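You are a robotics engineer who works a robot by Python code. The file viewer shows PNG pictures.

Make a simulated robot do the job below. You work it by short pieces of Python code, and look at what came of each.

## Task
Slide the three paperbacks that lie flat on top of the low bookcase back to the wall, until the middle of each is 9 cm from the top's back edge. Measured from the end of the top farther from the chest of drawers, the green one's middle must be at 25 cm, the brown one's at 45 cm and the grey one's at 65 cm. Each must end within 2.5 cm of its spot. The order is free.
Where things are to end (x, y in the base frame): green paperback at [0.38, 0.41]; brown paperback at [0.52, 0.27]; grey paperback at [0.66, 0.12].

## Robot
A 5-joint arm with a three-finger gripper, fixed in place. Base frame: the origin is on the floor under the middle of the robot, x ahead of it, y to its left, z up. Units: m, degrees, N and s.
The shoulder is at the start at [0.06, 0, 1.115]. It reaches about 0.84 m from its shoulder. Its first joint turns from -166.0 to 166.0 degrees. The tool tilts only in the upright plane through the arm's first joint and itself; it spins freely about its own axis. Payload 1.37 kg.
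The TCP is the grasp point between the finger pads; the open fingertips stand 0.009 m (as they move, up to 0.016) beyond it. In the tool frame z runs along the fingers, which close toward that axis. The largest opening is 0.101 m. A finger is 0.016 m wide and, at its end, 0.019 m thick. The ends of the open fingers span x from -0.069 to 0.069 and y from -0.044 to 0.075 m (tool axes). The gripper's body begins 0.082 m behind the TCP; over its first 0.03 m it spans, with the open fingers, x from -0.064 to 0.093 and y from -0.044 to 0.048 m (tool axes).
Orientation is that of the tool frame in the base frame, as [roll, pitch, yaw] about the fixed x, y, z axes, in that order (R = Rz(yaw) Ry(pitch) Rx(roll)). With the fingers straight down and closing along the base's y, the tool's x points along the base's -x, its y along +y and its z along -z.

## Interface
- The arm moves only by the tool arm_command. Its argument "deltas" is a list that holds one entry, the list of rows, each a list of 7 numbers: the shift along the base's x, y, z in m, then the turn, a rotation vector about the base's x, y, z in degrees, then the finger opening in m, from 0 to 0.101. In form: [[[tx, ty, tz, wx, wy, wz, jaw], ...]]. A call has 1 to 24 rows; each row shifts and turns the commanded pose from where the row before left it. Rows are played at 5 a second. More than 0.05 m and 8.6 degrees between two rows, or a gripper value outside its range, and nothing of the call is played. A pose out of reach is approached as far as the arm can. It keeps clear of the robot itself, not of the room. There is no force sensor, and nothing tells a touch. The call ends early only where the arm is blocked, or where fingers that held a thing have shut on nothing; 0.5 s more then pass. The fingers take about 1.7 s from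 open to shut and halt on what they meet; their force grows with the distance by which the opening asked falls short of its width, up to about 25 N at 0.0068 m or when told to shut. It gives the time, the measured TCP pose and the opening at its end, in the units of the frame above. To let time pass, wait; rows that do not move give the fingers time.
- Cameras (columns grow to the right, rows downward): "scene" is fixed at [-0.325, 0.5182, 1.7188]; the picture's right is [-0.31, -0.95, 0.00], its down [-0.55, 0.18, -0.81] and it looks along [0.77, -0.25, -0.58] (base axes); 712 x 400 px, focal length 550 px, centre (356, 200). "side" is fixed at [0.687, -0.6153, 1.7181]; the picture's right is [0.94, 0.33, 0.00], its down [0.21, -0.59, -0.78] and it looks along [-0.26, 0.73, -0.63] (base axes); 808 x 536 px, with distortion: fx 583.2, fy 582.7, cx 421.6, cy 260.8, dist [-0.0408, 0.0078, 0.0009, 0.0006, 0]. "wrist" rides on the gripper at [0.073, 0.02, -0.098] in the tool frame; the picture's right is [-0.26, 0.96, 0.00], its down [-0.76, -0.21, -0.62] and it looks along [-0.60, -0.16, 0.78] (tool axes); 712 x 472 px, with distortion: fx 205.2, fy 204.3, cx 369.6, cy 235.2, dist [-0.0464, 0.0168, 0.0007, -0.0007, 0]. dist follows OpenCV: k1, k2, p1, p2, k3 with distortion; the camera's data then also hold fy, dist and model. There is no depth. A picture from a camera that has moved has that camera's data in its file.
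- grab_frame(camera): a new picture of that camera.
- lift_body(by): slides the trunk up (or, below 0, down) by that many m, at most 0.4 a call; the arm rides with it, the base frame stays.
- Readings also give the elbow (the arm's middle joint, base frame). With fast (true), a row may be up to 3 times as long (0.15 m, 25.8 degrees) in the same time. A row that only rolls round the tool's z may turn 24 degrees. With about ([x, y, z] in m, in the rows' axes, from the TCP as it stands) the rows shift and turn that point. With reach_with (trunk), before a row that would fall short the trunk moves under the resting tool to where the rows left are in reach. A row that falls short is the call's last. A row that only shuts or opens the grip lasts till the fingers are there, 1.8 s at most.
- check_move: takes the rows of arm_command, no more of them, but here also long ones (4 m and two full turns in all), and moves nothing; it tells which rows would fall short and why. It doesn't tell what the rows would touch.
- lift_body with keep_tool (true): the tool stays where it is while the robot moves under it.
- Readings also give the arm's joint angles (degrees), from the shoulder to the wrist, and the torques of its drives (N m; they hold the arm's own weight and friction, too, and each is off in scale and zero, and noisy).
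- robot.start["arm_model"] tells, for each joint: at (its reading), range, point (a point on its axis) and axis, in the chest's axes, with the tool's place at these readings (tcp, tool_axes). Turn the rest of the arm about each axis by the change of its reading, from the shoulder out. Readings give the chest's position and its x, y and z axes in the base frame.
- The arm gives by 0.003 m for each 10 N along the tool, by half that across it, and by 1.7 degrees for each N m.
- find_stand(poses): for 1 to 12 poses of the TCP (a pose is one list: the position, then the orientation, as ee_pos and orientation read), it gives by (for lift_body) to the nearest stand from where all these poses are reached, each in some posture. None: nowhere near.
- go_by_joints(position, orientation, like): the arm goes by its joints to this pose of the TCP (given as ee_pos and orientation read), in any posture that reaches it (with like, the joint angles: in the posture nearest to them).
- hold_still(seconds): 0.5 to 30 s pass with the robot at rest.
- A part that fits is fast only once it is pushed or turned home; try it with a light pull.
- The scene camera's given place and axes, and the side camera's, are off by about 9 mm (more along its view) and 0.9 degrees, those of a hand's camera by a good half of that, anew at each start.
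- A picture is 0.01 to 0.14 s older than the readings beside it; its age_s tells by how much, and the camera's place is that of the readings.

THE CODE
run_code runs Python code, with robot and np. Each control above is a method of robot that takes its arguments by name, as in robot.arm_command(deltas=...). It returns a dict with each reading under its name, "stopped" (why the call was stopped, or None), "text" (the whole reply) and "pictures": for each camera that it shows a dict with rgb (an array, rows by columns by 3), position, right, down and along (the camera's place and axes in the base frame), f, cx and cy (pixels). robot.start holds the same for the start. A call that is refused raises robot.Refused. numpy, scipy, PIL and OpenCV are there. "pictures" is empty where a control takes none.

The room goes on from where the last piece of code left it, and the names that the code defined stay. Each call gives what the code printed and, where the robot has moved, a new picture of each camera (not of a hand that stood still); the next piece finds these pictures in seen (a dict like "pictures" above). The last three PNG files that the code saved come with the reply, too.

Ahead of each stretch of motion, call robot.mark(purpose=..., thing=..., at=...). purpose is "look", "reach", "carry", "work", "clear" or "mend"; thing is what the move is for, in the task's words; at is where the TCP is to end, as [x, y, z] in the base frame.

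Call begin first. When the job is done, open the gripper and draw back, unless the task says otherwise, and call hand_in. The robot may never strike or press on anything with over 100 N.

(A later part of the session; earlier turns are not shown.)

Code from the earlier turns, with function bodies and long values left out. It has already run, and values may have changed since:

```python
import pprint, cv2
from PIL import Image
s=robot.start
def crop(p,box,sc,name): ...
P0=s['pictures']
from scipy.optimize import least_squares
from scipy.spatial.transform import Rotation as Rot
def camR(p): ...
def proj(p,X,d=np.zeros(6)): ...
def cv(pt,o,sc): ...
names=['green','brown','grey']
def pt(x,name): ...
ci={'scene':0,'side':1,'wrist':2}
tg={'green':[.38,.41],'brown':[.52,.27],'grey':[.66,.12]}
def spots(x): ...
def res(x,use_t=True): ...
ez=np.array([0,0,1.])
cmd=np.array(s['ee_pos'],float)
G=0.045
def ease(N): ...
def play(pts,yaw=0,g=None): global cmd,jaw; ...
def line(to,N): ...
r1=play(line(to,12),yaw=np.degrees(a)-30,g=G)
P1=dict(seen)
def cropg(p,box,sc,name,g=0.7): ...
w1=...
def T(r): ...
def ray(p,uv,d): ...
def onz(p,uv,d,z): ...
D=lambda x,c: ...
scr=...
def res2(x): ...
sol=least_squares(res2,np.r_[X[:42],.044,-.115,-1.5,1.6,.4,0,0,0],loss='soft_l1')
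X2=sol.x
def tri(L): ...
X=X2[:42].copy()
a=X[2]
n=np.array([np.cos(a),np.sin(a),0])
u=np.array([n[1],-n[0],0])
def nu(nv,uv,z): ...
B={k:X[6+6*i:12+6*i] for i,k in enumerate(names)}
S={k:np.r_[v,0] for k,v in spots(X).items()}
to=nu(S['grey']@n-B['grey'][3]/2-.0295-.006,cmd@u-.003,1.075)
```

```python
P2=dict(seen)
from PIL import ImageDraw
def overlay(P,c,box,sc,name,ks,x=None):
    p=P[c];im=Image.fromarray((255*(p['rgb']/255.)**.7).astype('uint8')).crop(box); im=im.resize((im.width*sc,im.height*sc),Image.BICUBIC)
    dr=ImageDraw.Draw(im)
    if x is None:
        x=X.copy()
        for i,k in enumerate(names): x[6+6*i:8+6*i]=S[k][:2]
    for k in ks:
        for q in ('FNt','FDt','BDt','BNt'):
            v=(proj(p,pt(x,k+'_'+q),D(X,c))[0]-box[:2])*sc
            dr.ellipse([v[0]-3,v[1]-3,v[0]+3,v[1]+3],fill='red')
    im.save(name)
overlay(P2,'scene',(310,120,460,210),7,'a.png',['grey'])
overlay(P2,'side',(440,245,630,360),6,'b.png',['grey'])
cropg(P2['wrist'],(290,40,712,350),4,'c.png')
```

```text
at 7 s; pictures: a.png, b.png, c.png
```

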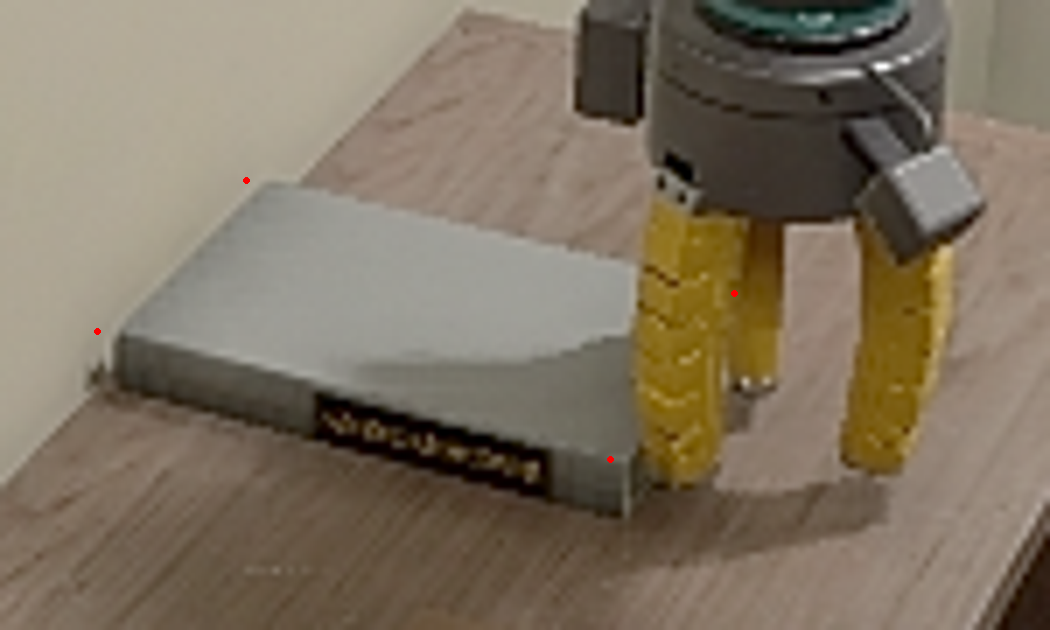

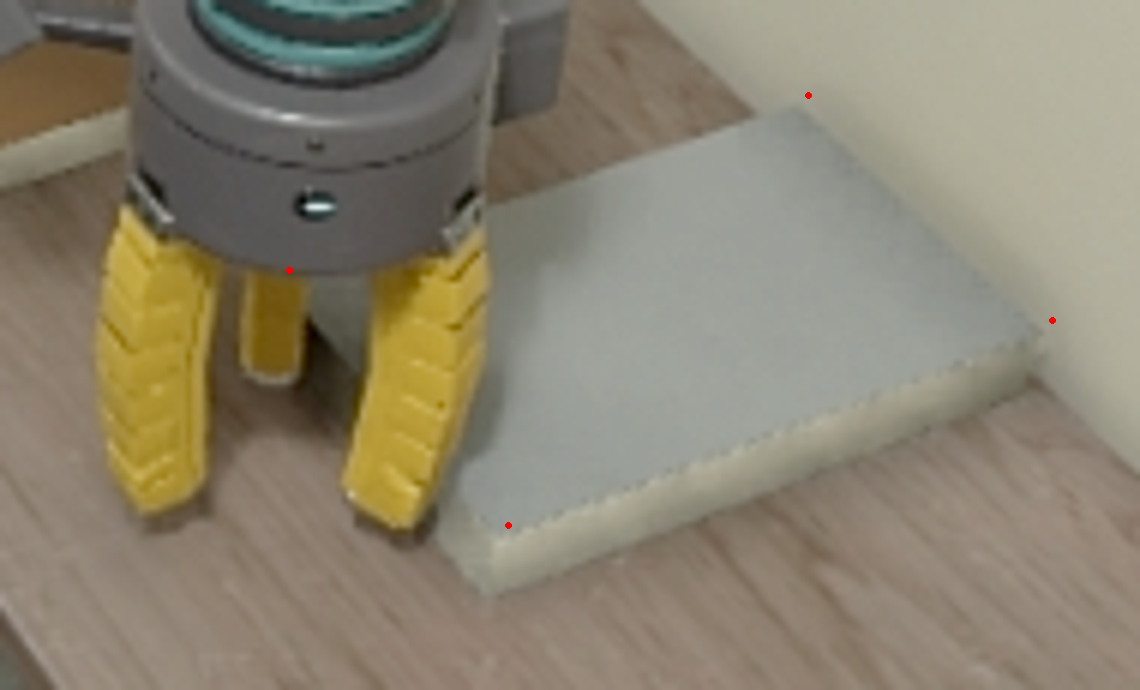

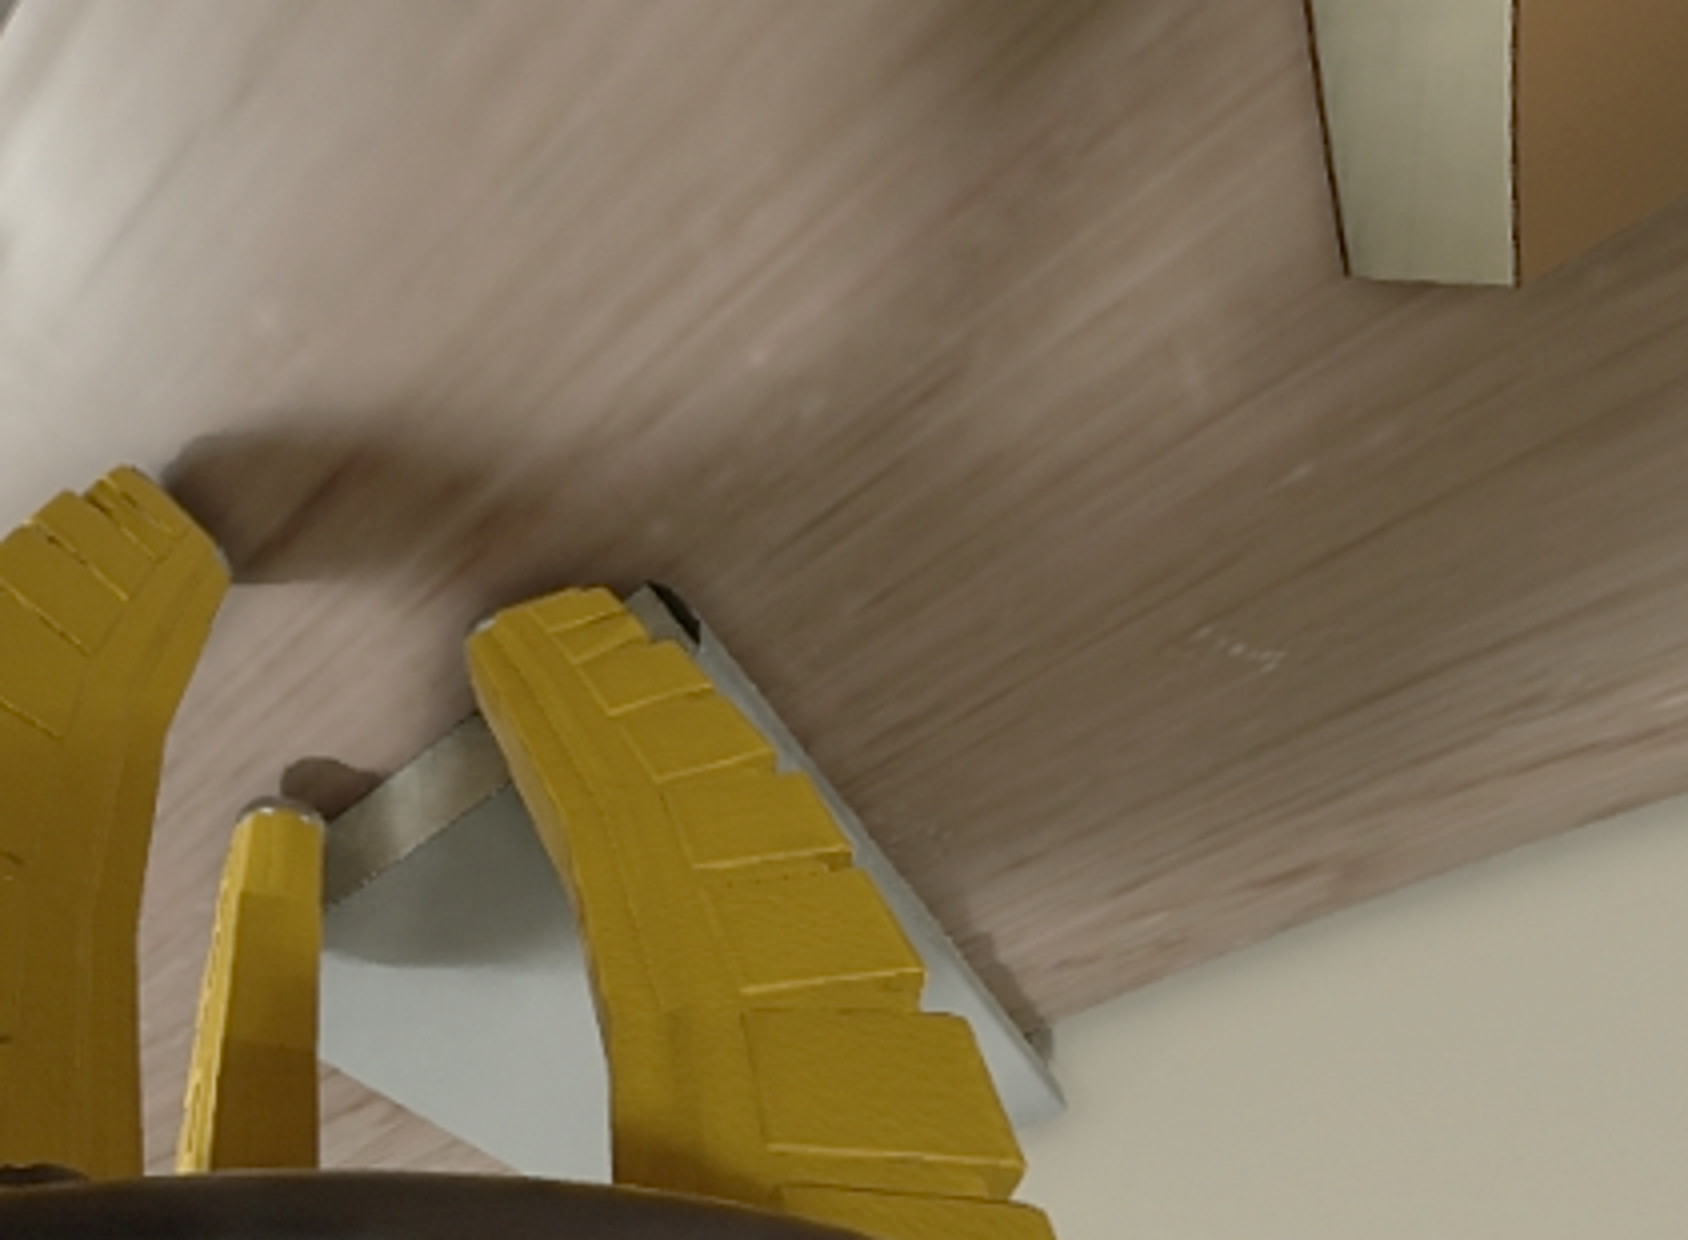

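```python
def bez(p1,p2,p3,N):
    p0=cmd.copy();return [(1-t)**3*p0+3*(1-t)**2*t*p1+3*(1-t)*t*t*p2+t**3*p3 for t in ease(N)]
to=nu(.2705,.183,1.075)
robot.mark(purpose='reach',thing='brown paperback',at=to.tolist())
r3=play(bez(nu(.33,.376,1.115),nu(.258,.27,1.125),to,12))
```

```text
t: 10.4
ee_pos: [0.3226, 0.0624, 1.0745]
orientation: [180.0, -0.2, -165.0]
finger_gap: 0.0443
joint angles: [-13.1, 1.9, 0.0, 128.0, 0.0, 50.4, -1.9]
joint torques: [-0.1, -6.07, 0.57, -5.1, 0.08, 0.03, 0.05]
elbow: [0.1058, 0.0111, 1.451]
joints allow a turn about the tool's z of: [170.0, -170.0]
trunk travel left (down, up): [-0.514, 0.076]
chest position: [-0.0005, 0.0021, 1.1141]
chest axes: [[1.0, 0.0, 0.0005], [0.0, 1.0, -0.0009], [-0.0005, 0.0009, 1.0]] 
stopped None cmd [0.3207 0.0619 1.075 ]
at 10 s; pictures: scene, wrist, side
```

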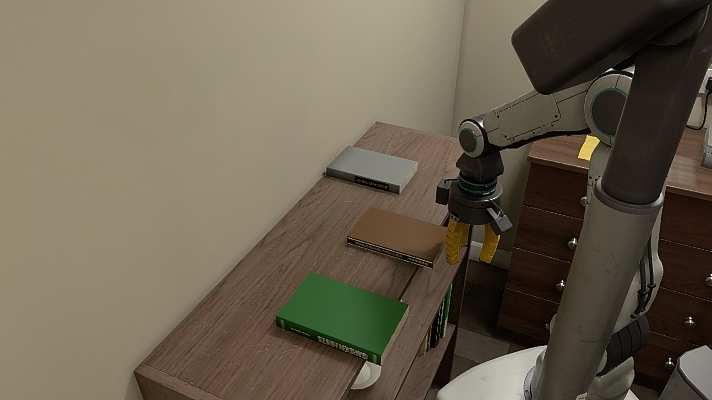

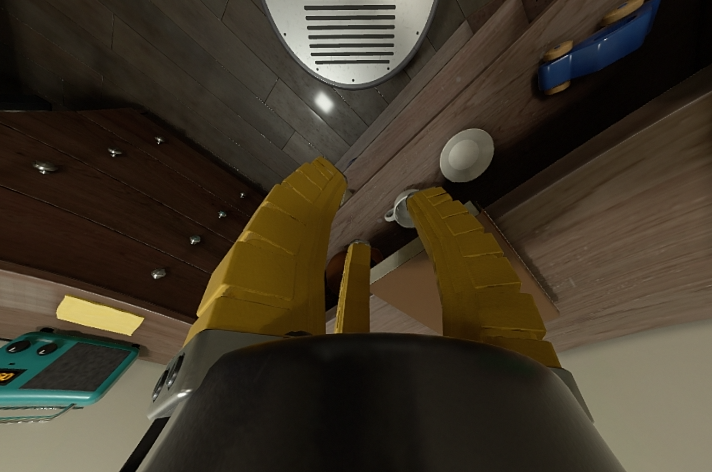

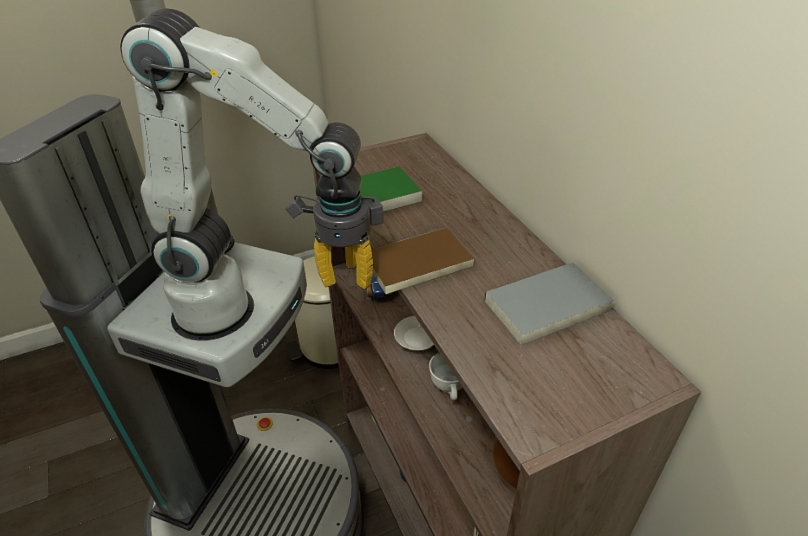

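```python
to=nu(S['brown']@n-B['brown'][3]/2-.0285-.002,.177,1.0735)
robot.mark(purpose='work',thing='brown paperback',at=to.tolist())
r4=play(line(to,17))
P=r4['pictures'] if r4['pictures'] else {c:robot.grab_frame(camera=c)['pictures'][c] for c in ('scene','side')}
overlay(P,'scene',(240,130,440,270),5,'a.png',['grey','brown'])
overlay(P,'side',(400,190,630,360),5,'b.png',['grey','brown'])
```

```text
t: 14.0
ee_pos: [0.4367, 0.1852, 1.0734]
orientation: [-179.9, -0.2, -165.0]
finger_gap: 0.0437
joint angles: [-26.0, 24.9, 0.0, 94.3, 0.0, 60.9, 11.1]
joint torques: [-0.5, -11.77, 0.44, -5.78, 0.07, -0.22, 0.08]
elbow: [0.2154, 0.0761, 1.4057]
joints allow a turn about the tool's z of: [160.0, -180.0]
trunk travel left (down, up): [-0.514, 0.076]
chest position: [-0.0002, 0.0023, 1.1142]
chest axes: [[1.0, 0.0, 0.0002], [0.0, 1.0, -0.0011], [-0.0002, 0.0011, 1.0]] 
stopped None cmd [0.4361 0.1858 1.0735]
at 14 s; pictures: scene, wrist, side, a.png, b.png
```

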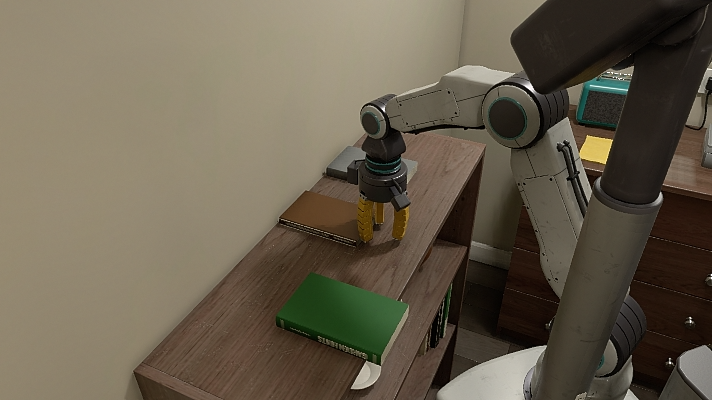

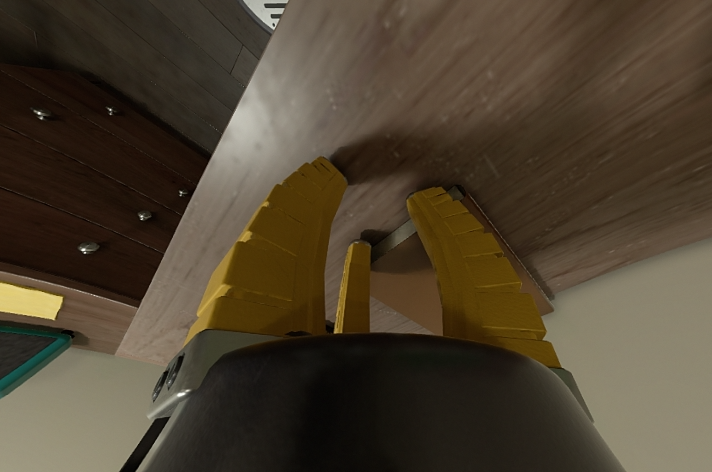

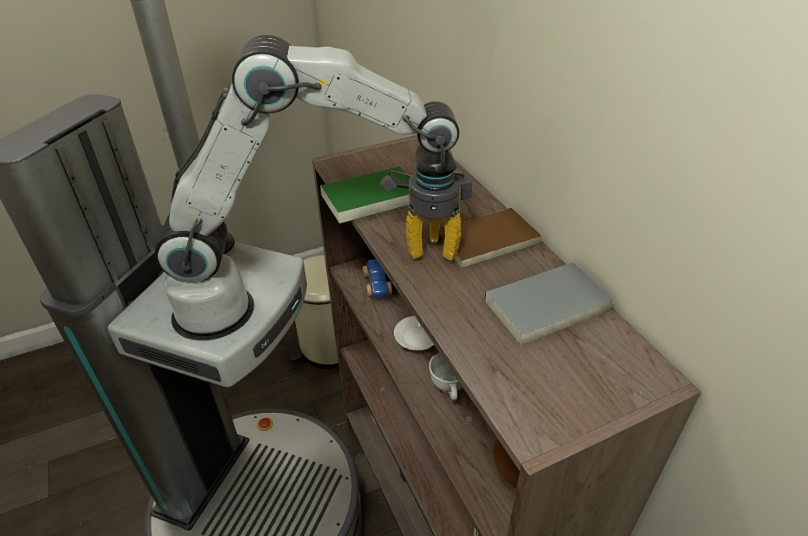

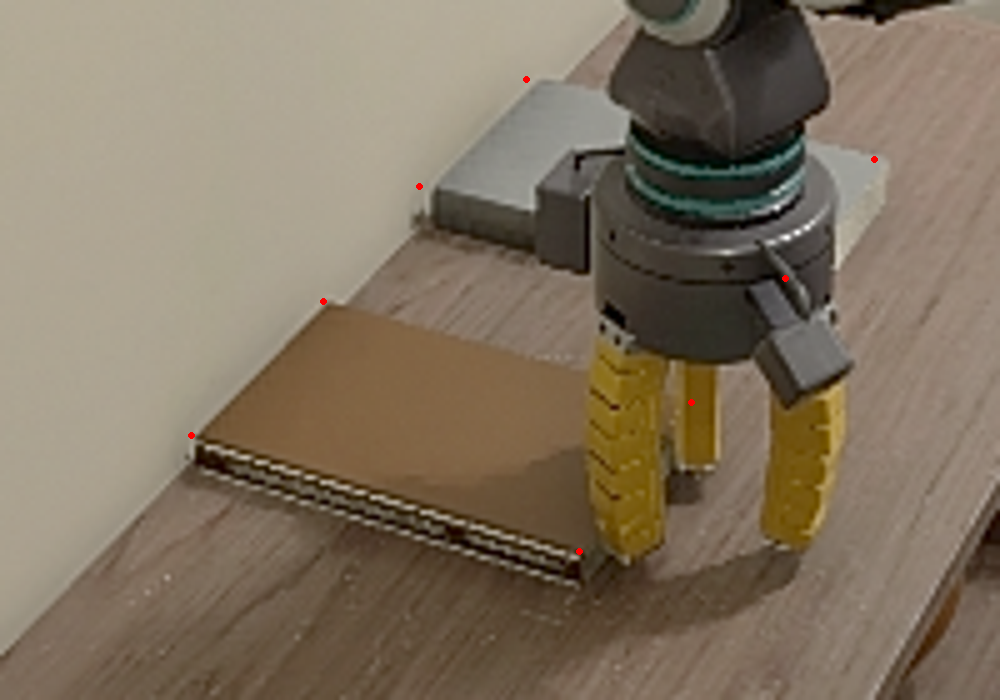

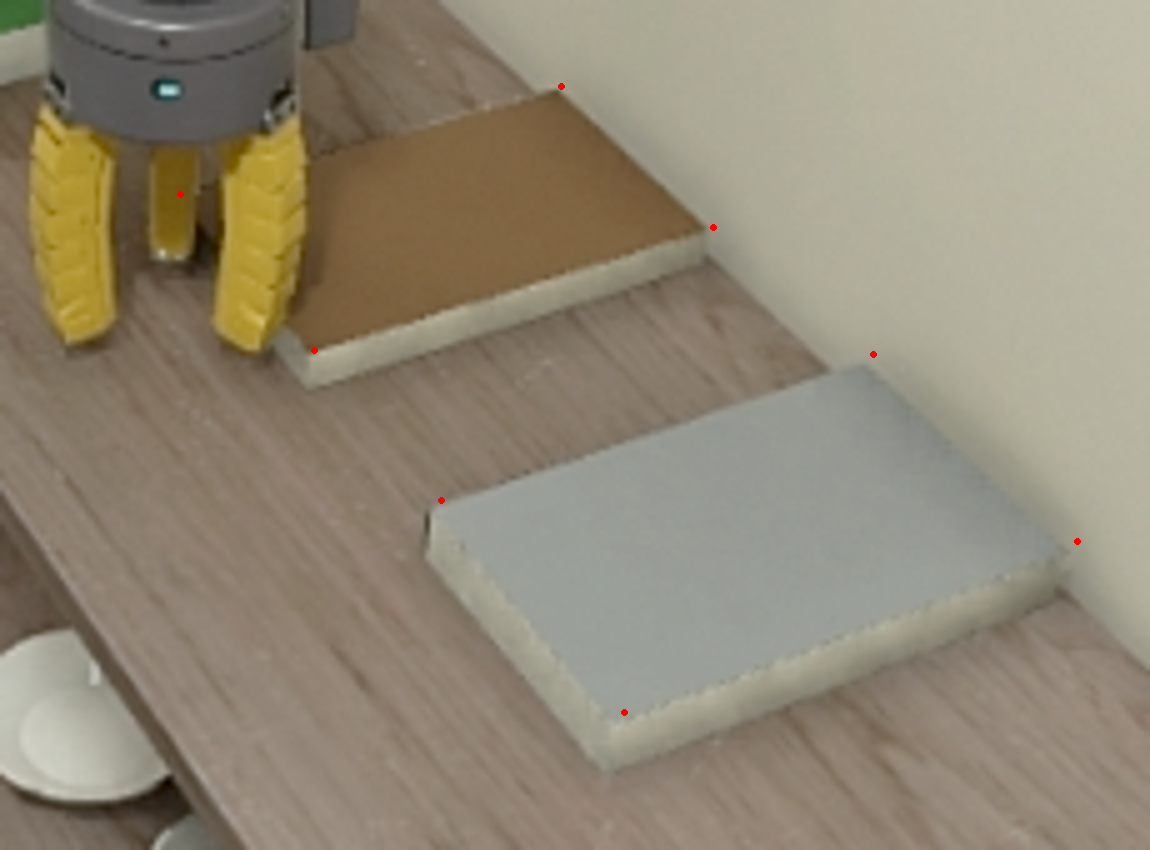

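```python
to=nu(.2705,-.062,1.075)
pts=bez(nu(.34,.177,1.115),nu(.265,.03,1.13),to,13)
rows=[[float(v) for v in (*d,0,0,0,G)] for d in np.diff([cmd]+pts,axis=0)]
ck=robot.check_move(deltas=[rows])['text'];print(ck)
if 'every row is in reach' in ck:
    robot.mark(purpose='reach',thing='green paperback',at=to.tolist())
    r5=play(pts)
```

```text
every row is in reach
t: 17.1
ee_pos: [0.1477, 0.2362, 1.0748]
orientation: [-179.9, 0.0, -165.0]
finger_gap: 0.0444
joint angles: [-69.1, -1.3, 0.0, 131.5, 0.0, 49.9, 54.1]
joint torques: [-0.58, -5.8, 0.44, -4.58, 0.09, -0.12, 0.1]
elbow: [0.0683, 0.0236, 1.455]
joints allow a turn about the tool's z of: [110.0, -220.0]
trunk travel left (down, up): [-0.514, 0.076]
chest position: [-0.001, 0.0024, 1.1141]
chest axes: [[1.0, 0.0, 0.0009], [0.0, 1.0, -0.0011], [-0.0009, 0.0011, 1.0]] 
stopped None cmd [0.1474 0.2351 1.075 ]
at 17 s; pictures: scene, wrist, side
```

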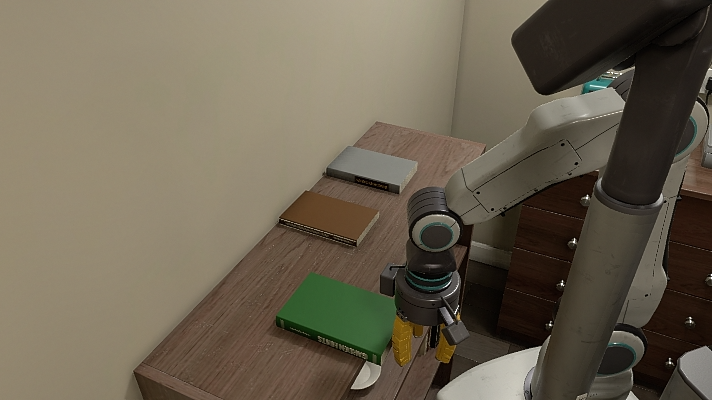

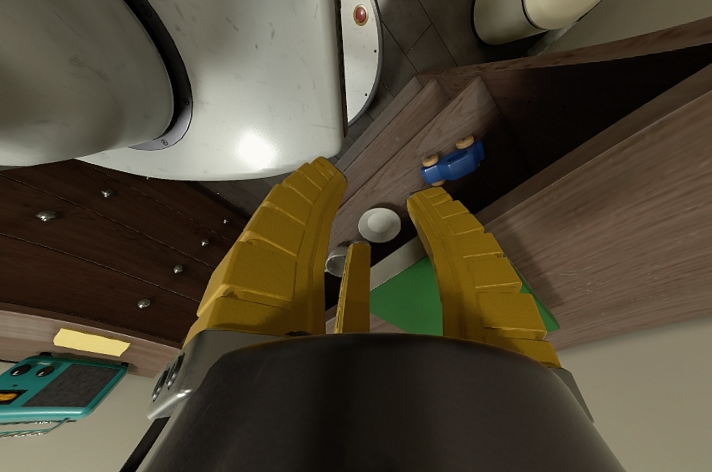

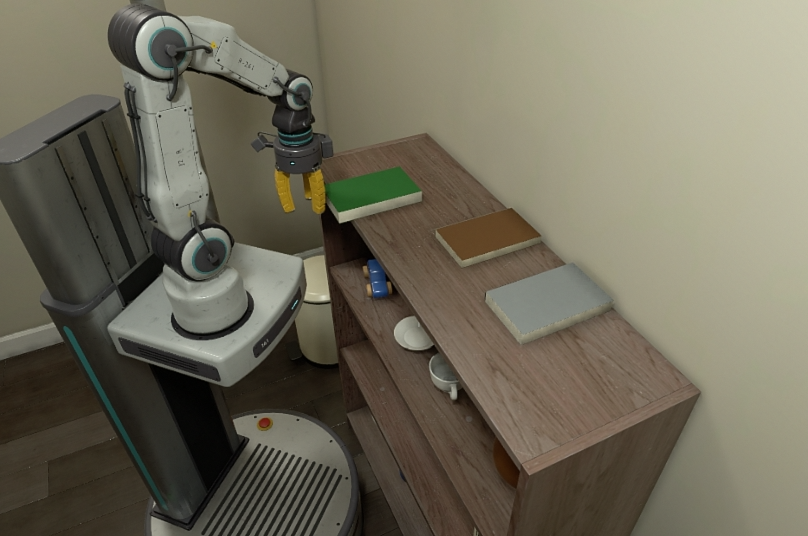

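```python
to=nu(S['green']@n-B['green'][3]/2-.030-.005,-.0275,1.075)
robot.mark(purpose='work',thing='green paperback',at=to.tolist())
r6=play(line(to,17))
P=r6['pictures'] if r6['pictures'] else {c:robot.grab_frame(camera=c)['pictures'][c] for c in ('scene','side')}
overlay(P,'scene',(170,190,390,350),5,'a.png',['green','brown'])
overlay(P,'side',(340,125,550,275),5,'b.png',['green','brown'])
```

```text
t: 20.9
ee_pos: [0.2853, 0.3226, 1.0752]
orientation: [-179.9, 0.0, -164.9]
finger_gap: 0.0439
joint angles: [-54.9, 20.5, 0.0, 101.2, 0.0, 58.3, 39.9]
joint torques: [0.52, -10.67, 0.62, -5.65, 0.07, -0.25, 0.03]
elbow: [0.1442, 0.123, 1.4186]
joints allow a turn about the tool's z of: [130.0, -210.0]
trunk travel left (down, up): [-0.514, 0.076]
chest position: [-0.0019, 0.0006, 1.1154]
chest axes: [[1.0, 0.0, 0.0007], [0.0, 1.0, -0.0014], [-0.0007, 0.0014, 1.0]] 
stopped None cmd [0.2847 0.3236 1.075 ]
at 21 s; pictures: scene, wrist, side, a.png, b.png
```

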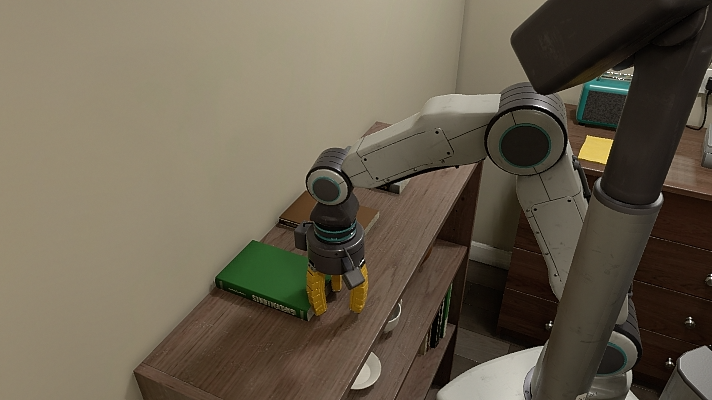

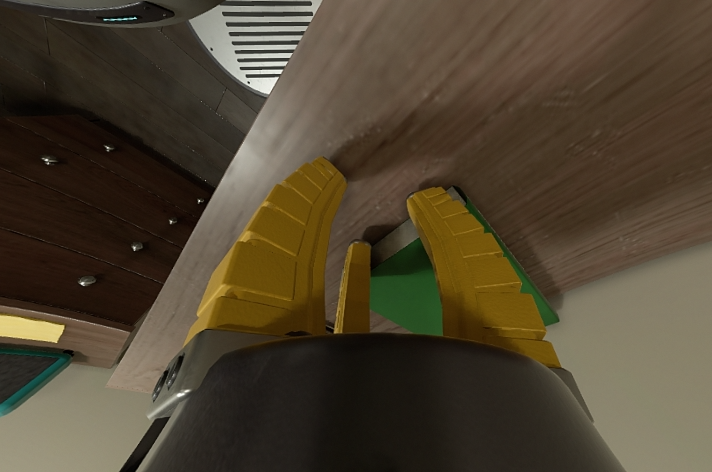

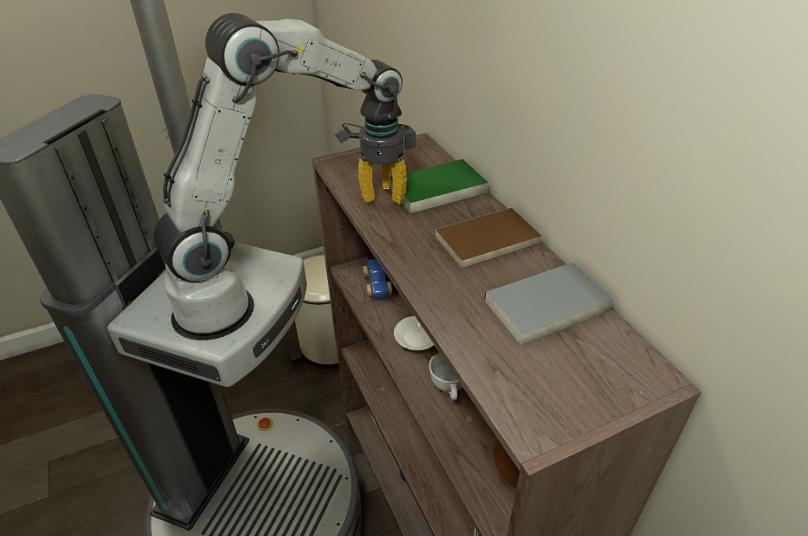

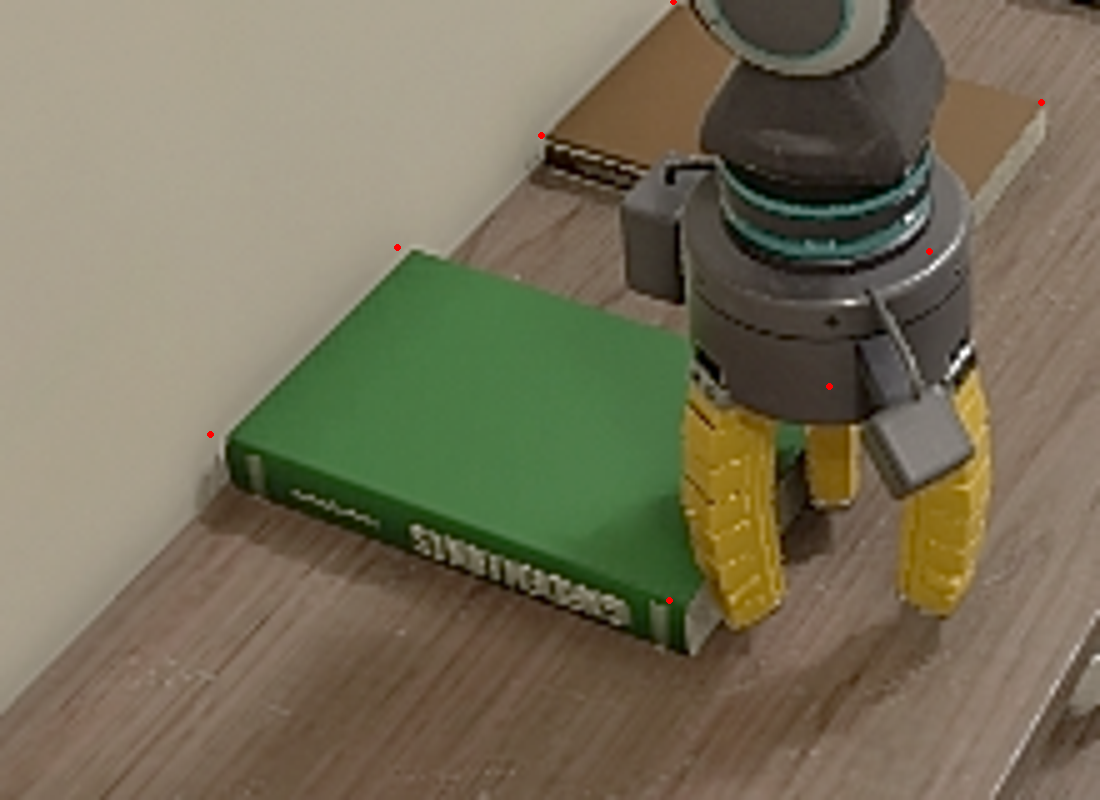

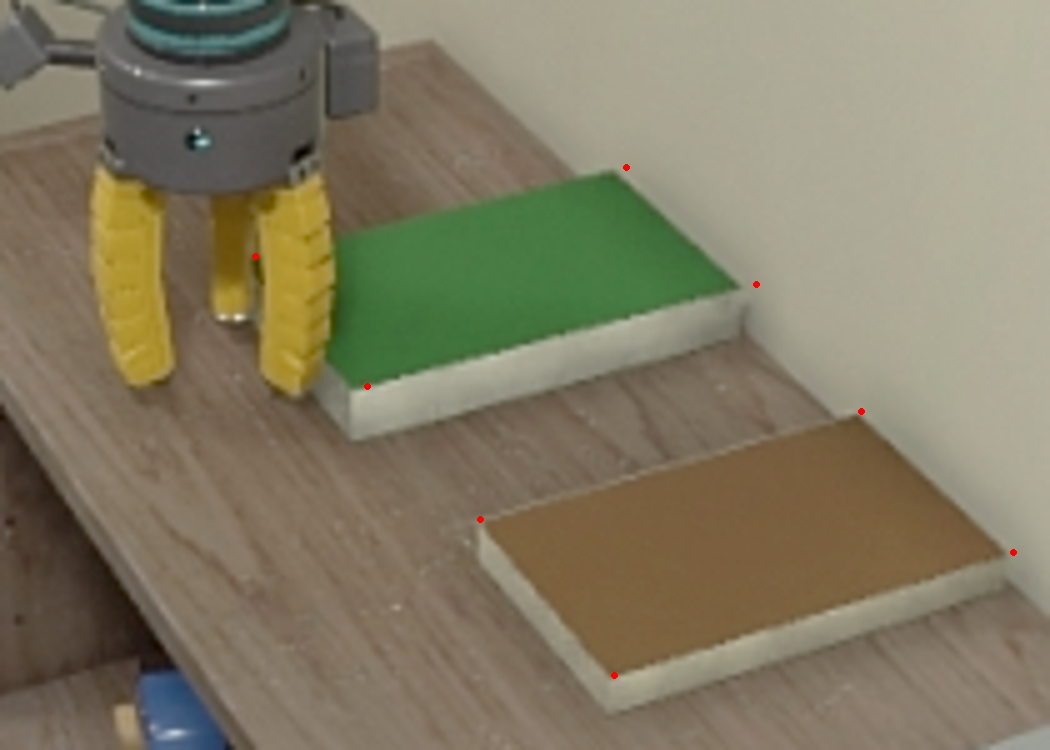

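```python
to=nu(.31,-.0275,1.19)
pts=bez(nu(.385,-.0275,1.085),nu(.34,-.0275,1.13),to,10)
js=np.clip(G+(0.101-G)*(np.arange(10)-2)/6,G,0.101)
robot.mark(purpose='clear',thing='green paperback',at=to.tolist())
r7=robot.arm_command(deltas=[[[float(v) for v in (*d,0,0,0,j)] for d,j in zip(np.diff([cmd]+pts,axis=0),js)]]);cmd=to
print(r7['text'],r7['stopped'])
P=r7['pictures'] if r7['pictures'] else {c:robot.grab_frame(camera=c)['pictures'][c] for c in ('scene','side')}
overlay(P,'scene',(190,120,440,340),4,'a.png',names)
overlay(P,'side',(370,130,630,360),4,'b.png',names)
diag={'green':[cv((352,390),(340,125),5),cv((612,170),(340,125),5)],'brown':[cv((610,680),(340,125),5),cv((857,414),(340,125),5)],'grey':[cv((610,724),(400,190),5),cv((863,362),(400,190),5)]}
o=pt(X,'T_BN')
for k,L in diag.items():
    m=np.mean([onz(P0['side'],q,D(X,'side'),X[5]+B[k][5]) for q in L],0)
    print(k,m[:2],'from back',(o-m)@n,'from end',(m-o)@u,'off given',np.linalg.norm(m[:2]-tg[k]))
```

```text
t: 23.3
ee_pos: [0.2005, 0.2385, 1.1913]
orientation: [180.0, 0.2, -165.0]
finger_gap: 0.0987
joint angles: [-59.1, -4.0, 0.0, 107.8, 0.0, 76.0, 44.1]
joint torques: [-0.43, -5.64, 0.44, -5.83, 0.06, 0.06, 0.08]
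elbow: [0.0661, 0.01, 1.4549]
joints allow a turn about the tool's z of: [120.0, -210.0]
trunk travel left (down, up): [-0.514, 0.076]
chest position: [-0.002, 0.0003, 1.1154]
chest axes: [[1.0, 0.0, 0.0008], [0.0, 1.0, -0.0011], [-0.0008, 0.0011, 1.0]] None
green [0.373  0.4035] from back 0.0969418416517689 from end 0.2495728177572789 off given 0.00952557851918649
brown [0.5186 0.2642] from back 0.09246257232421834 from end 0.4510340553297557 off given 0.005921266975247152
grey [0.658  0.1195] from back 0.09623777480955982 from end 0.6519366654776243 off given 0.002049751316521784
at 23 s; pictures: scene, wrist, side, a.png, b.png
```

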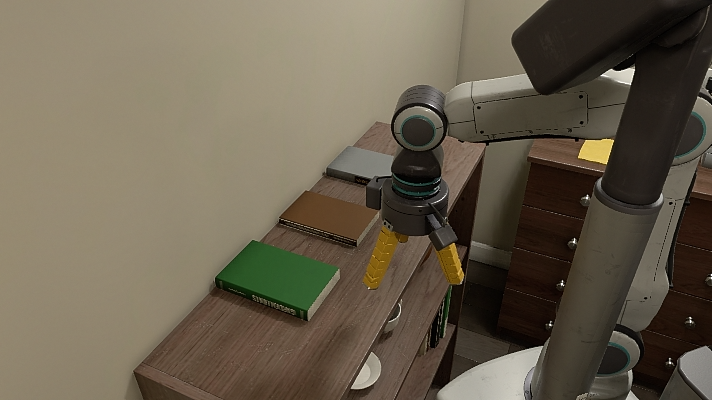

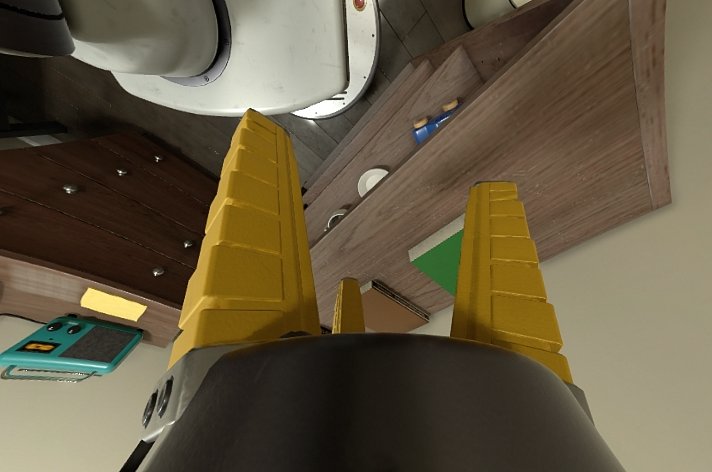

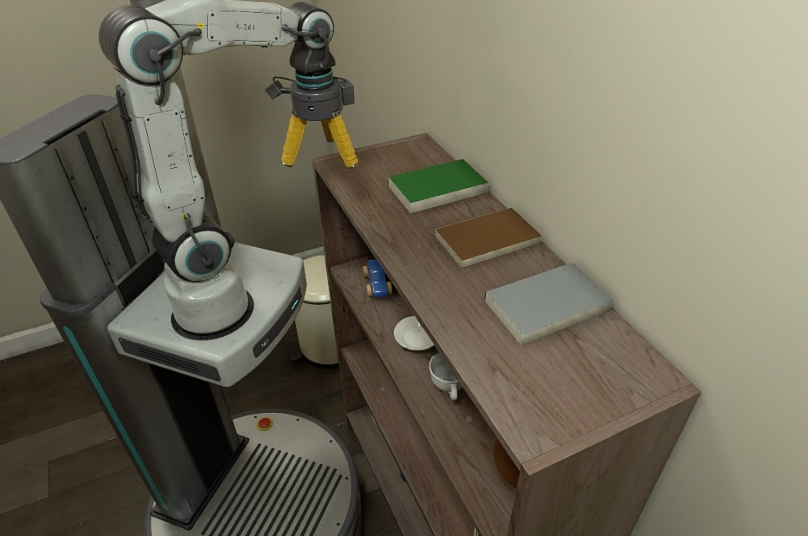

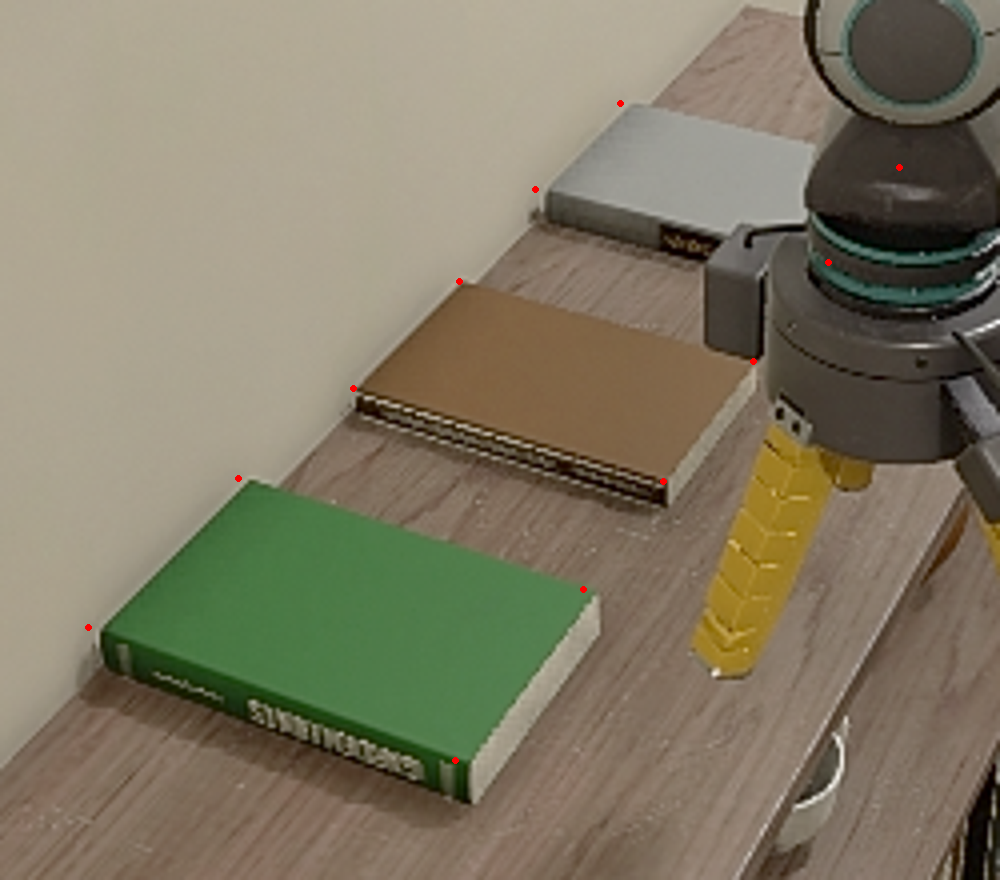

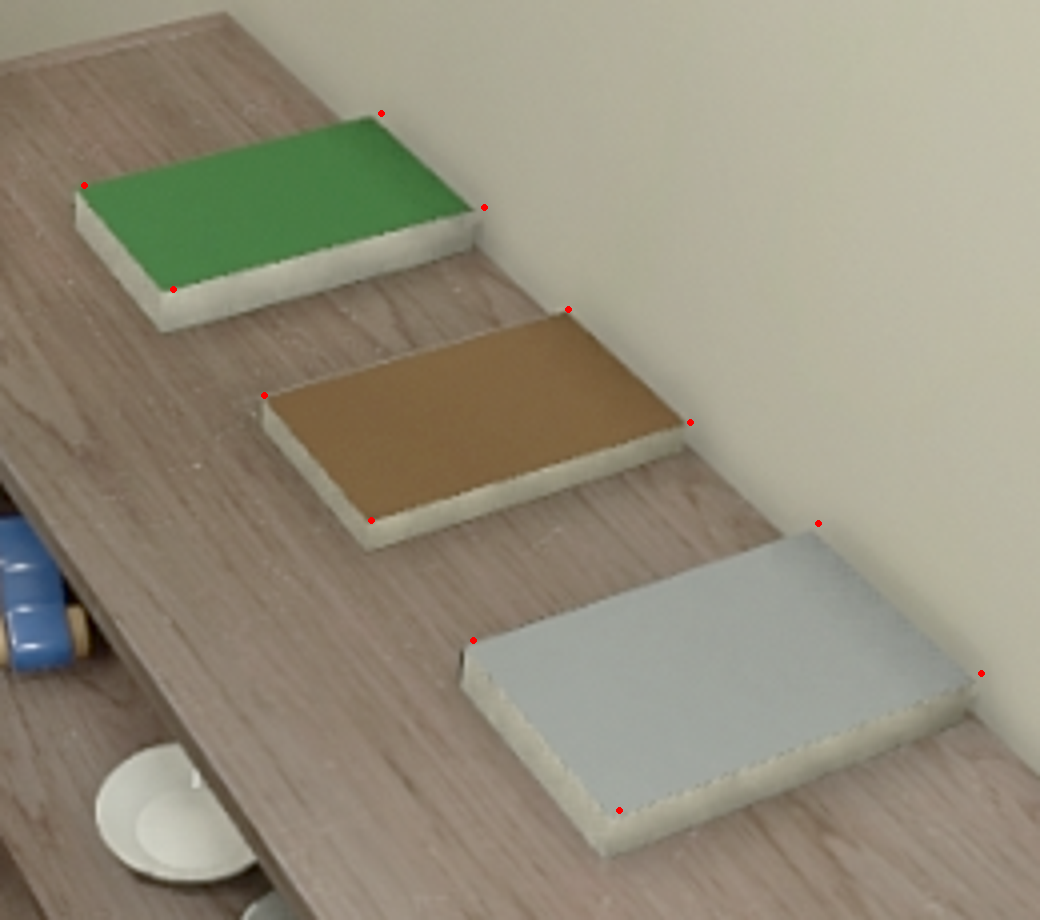

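Request:
hand_in()

```text
Handed in.
```

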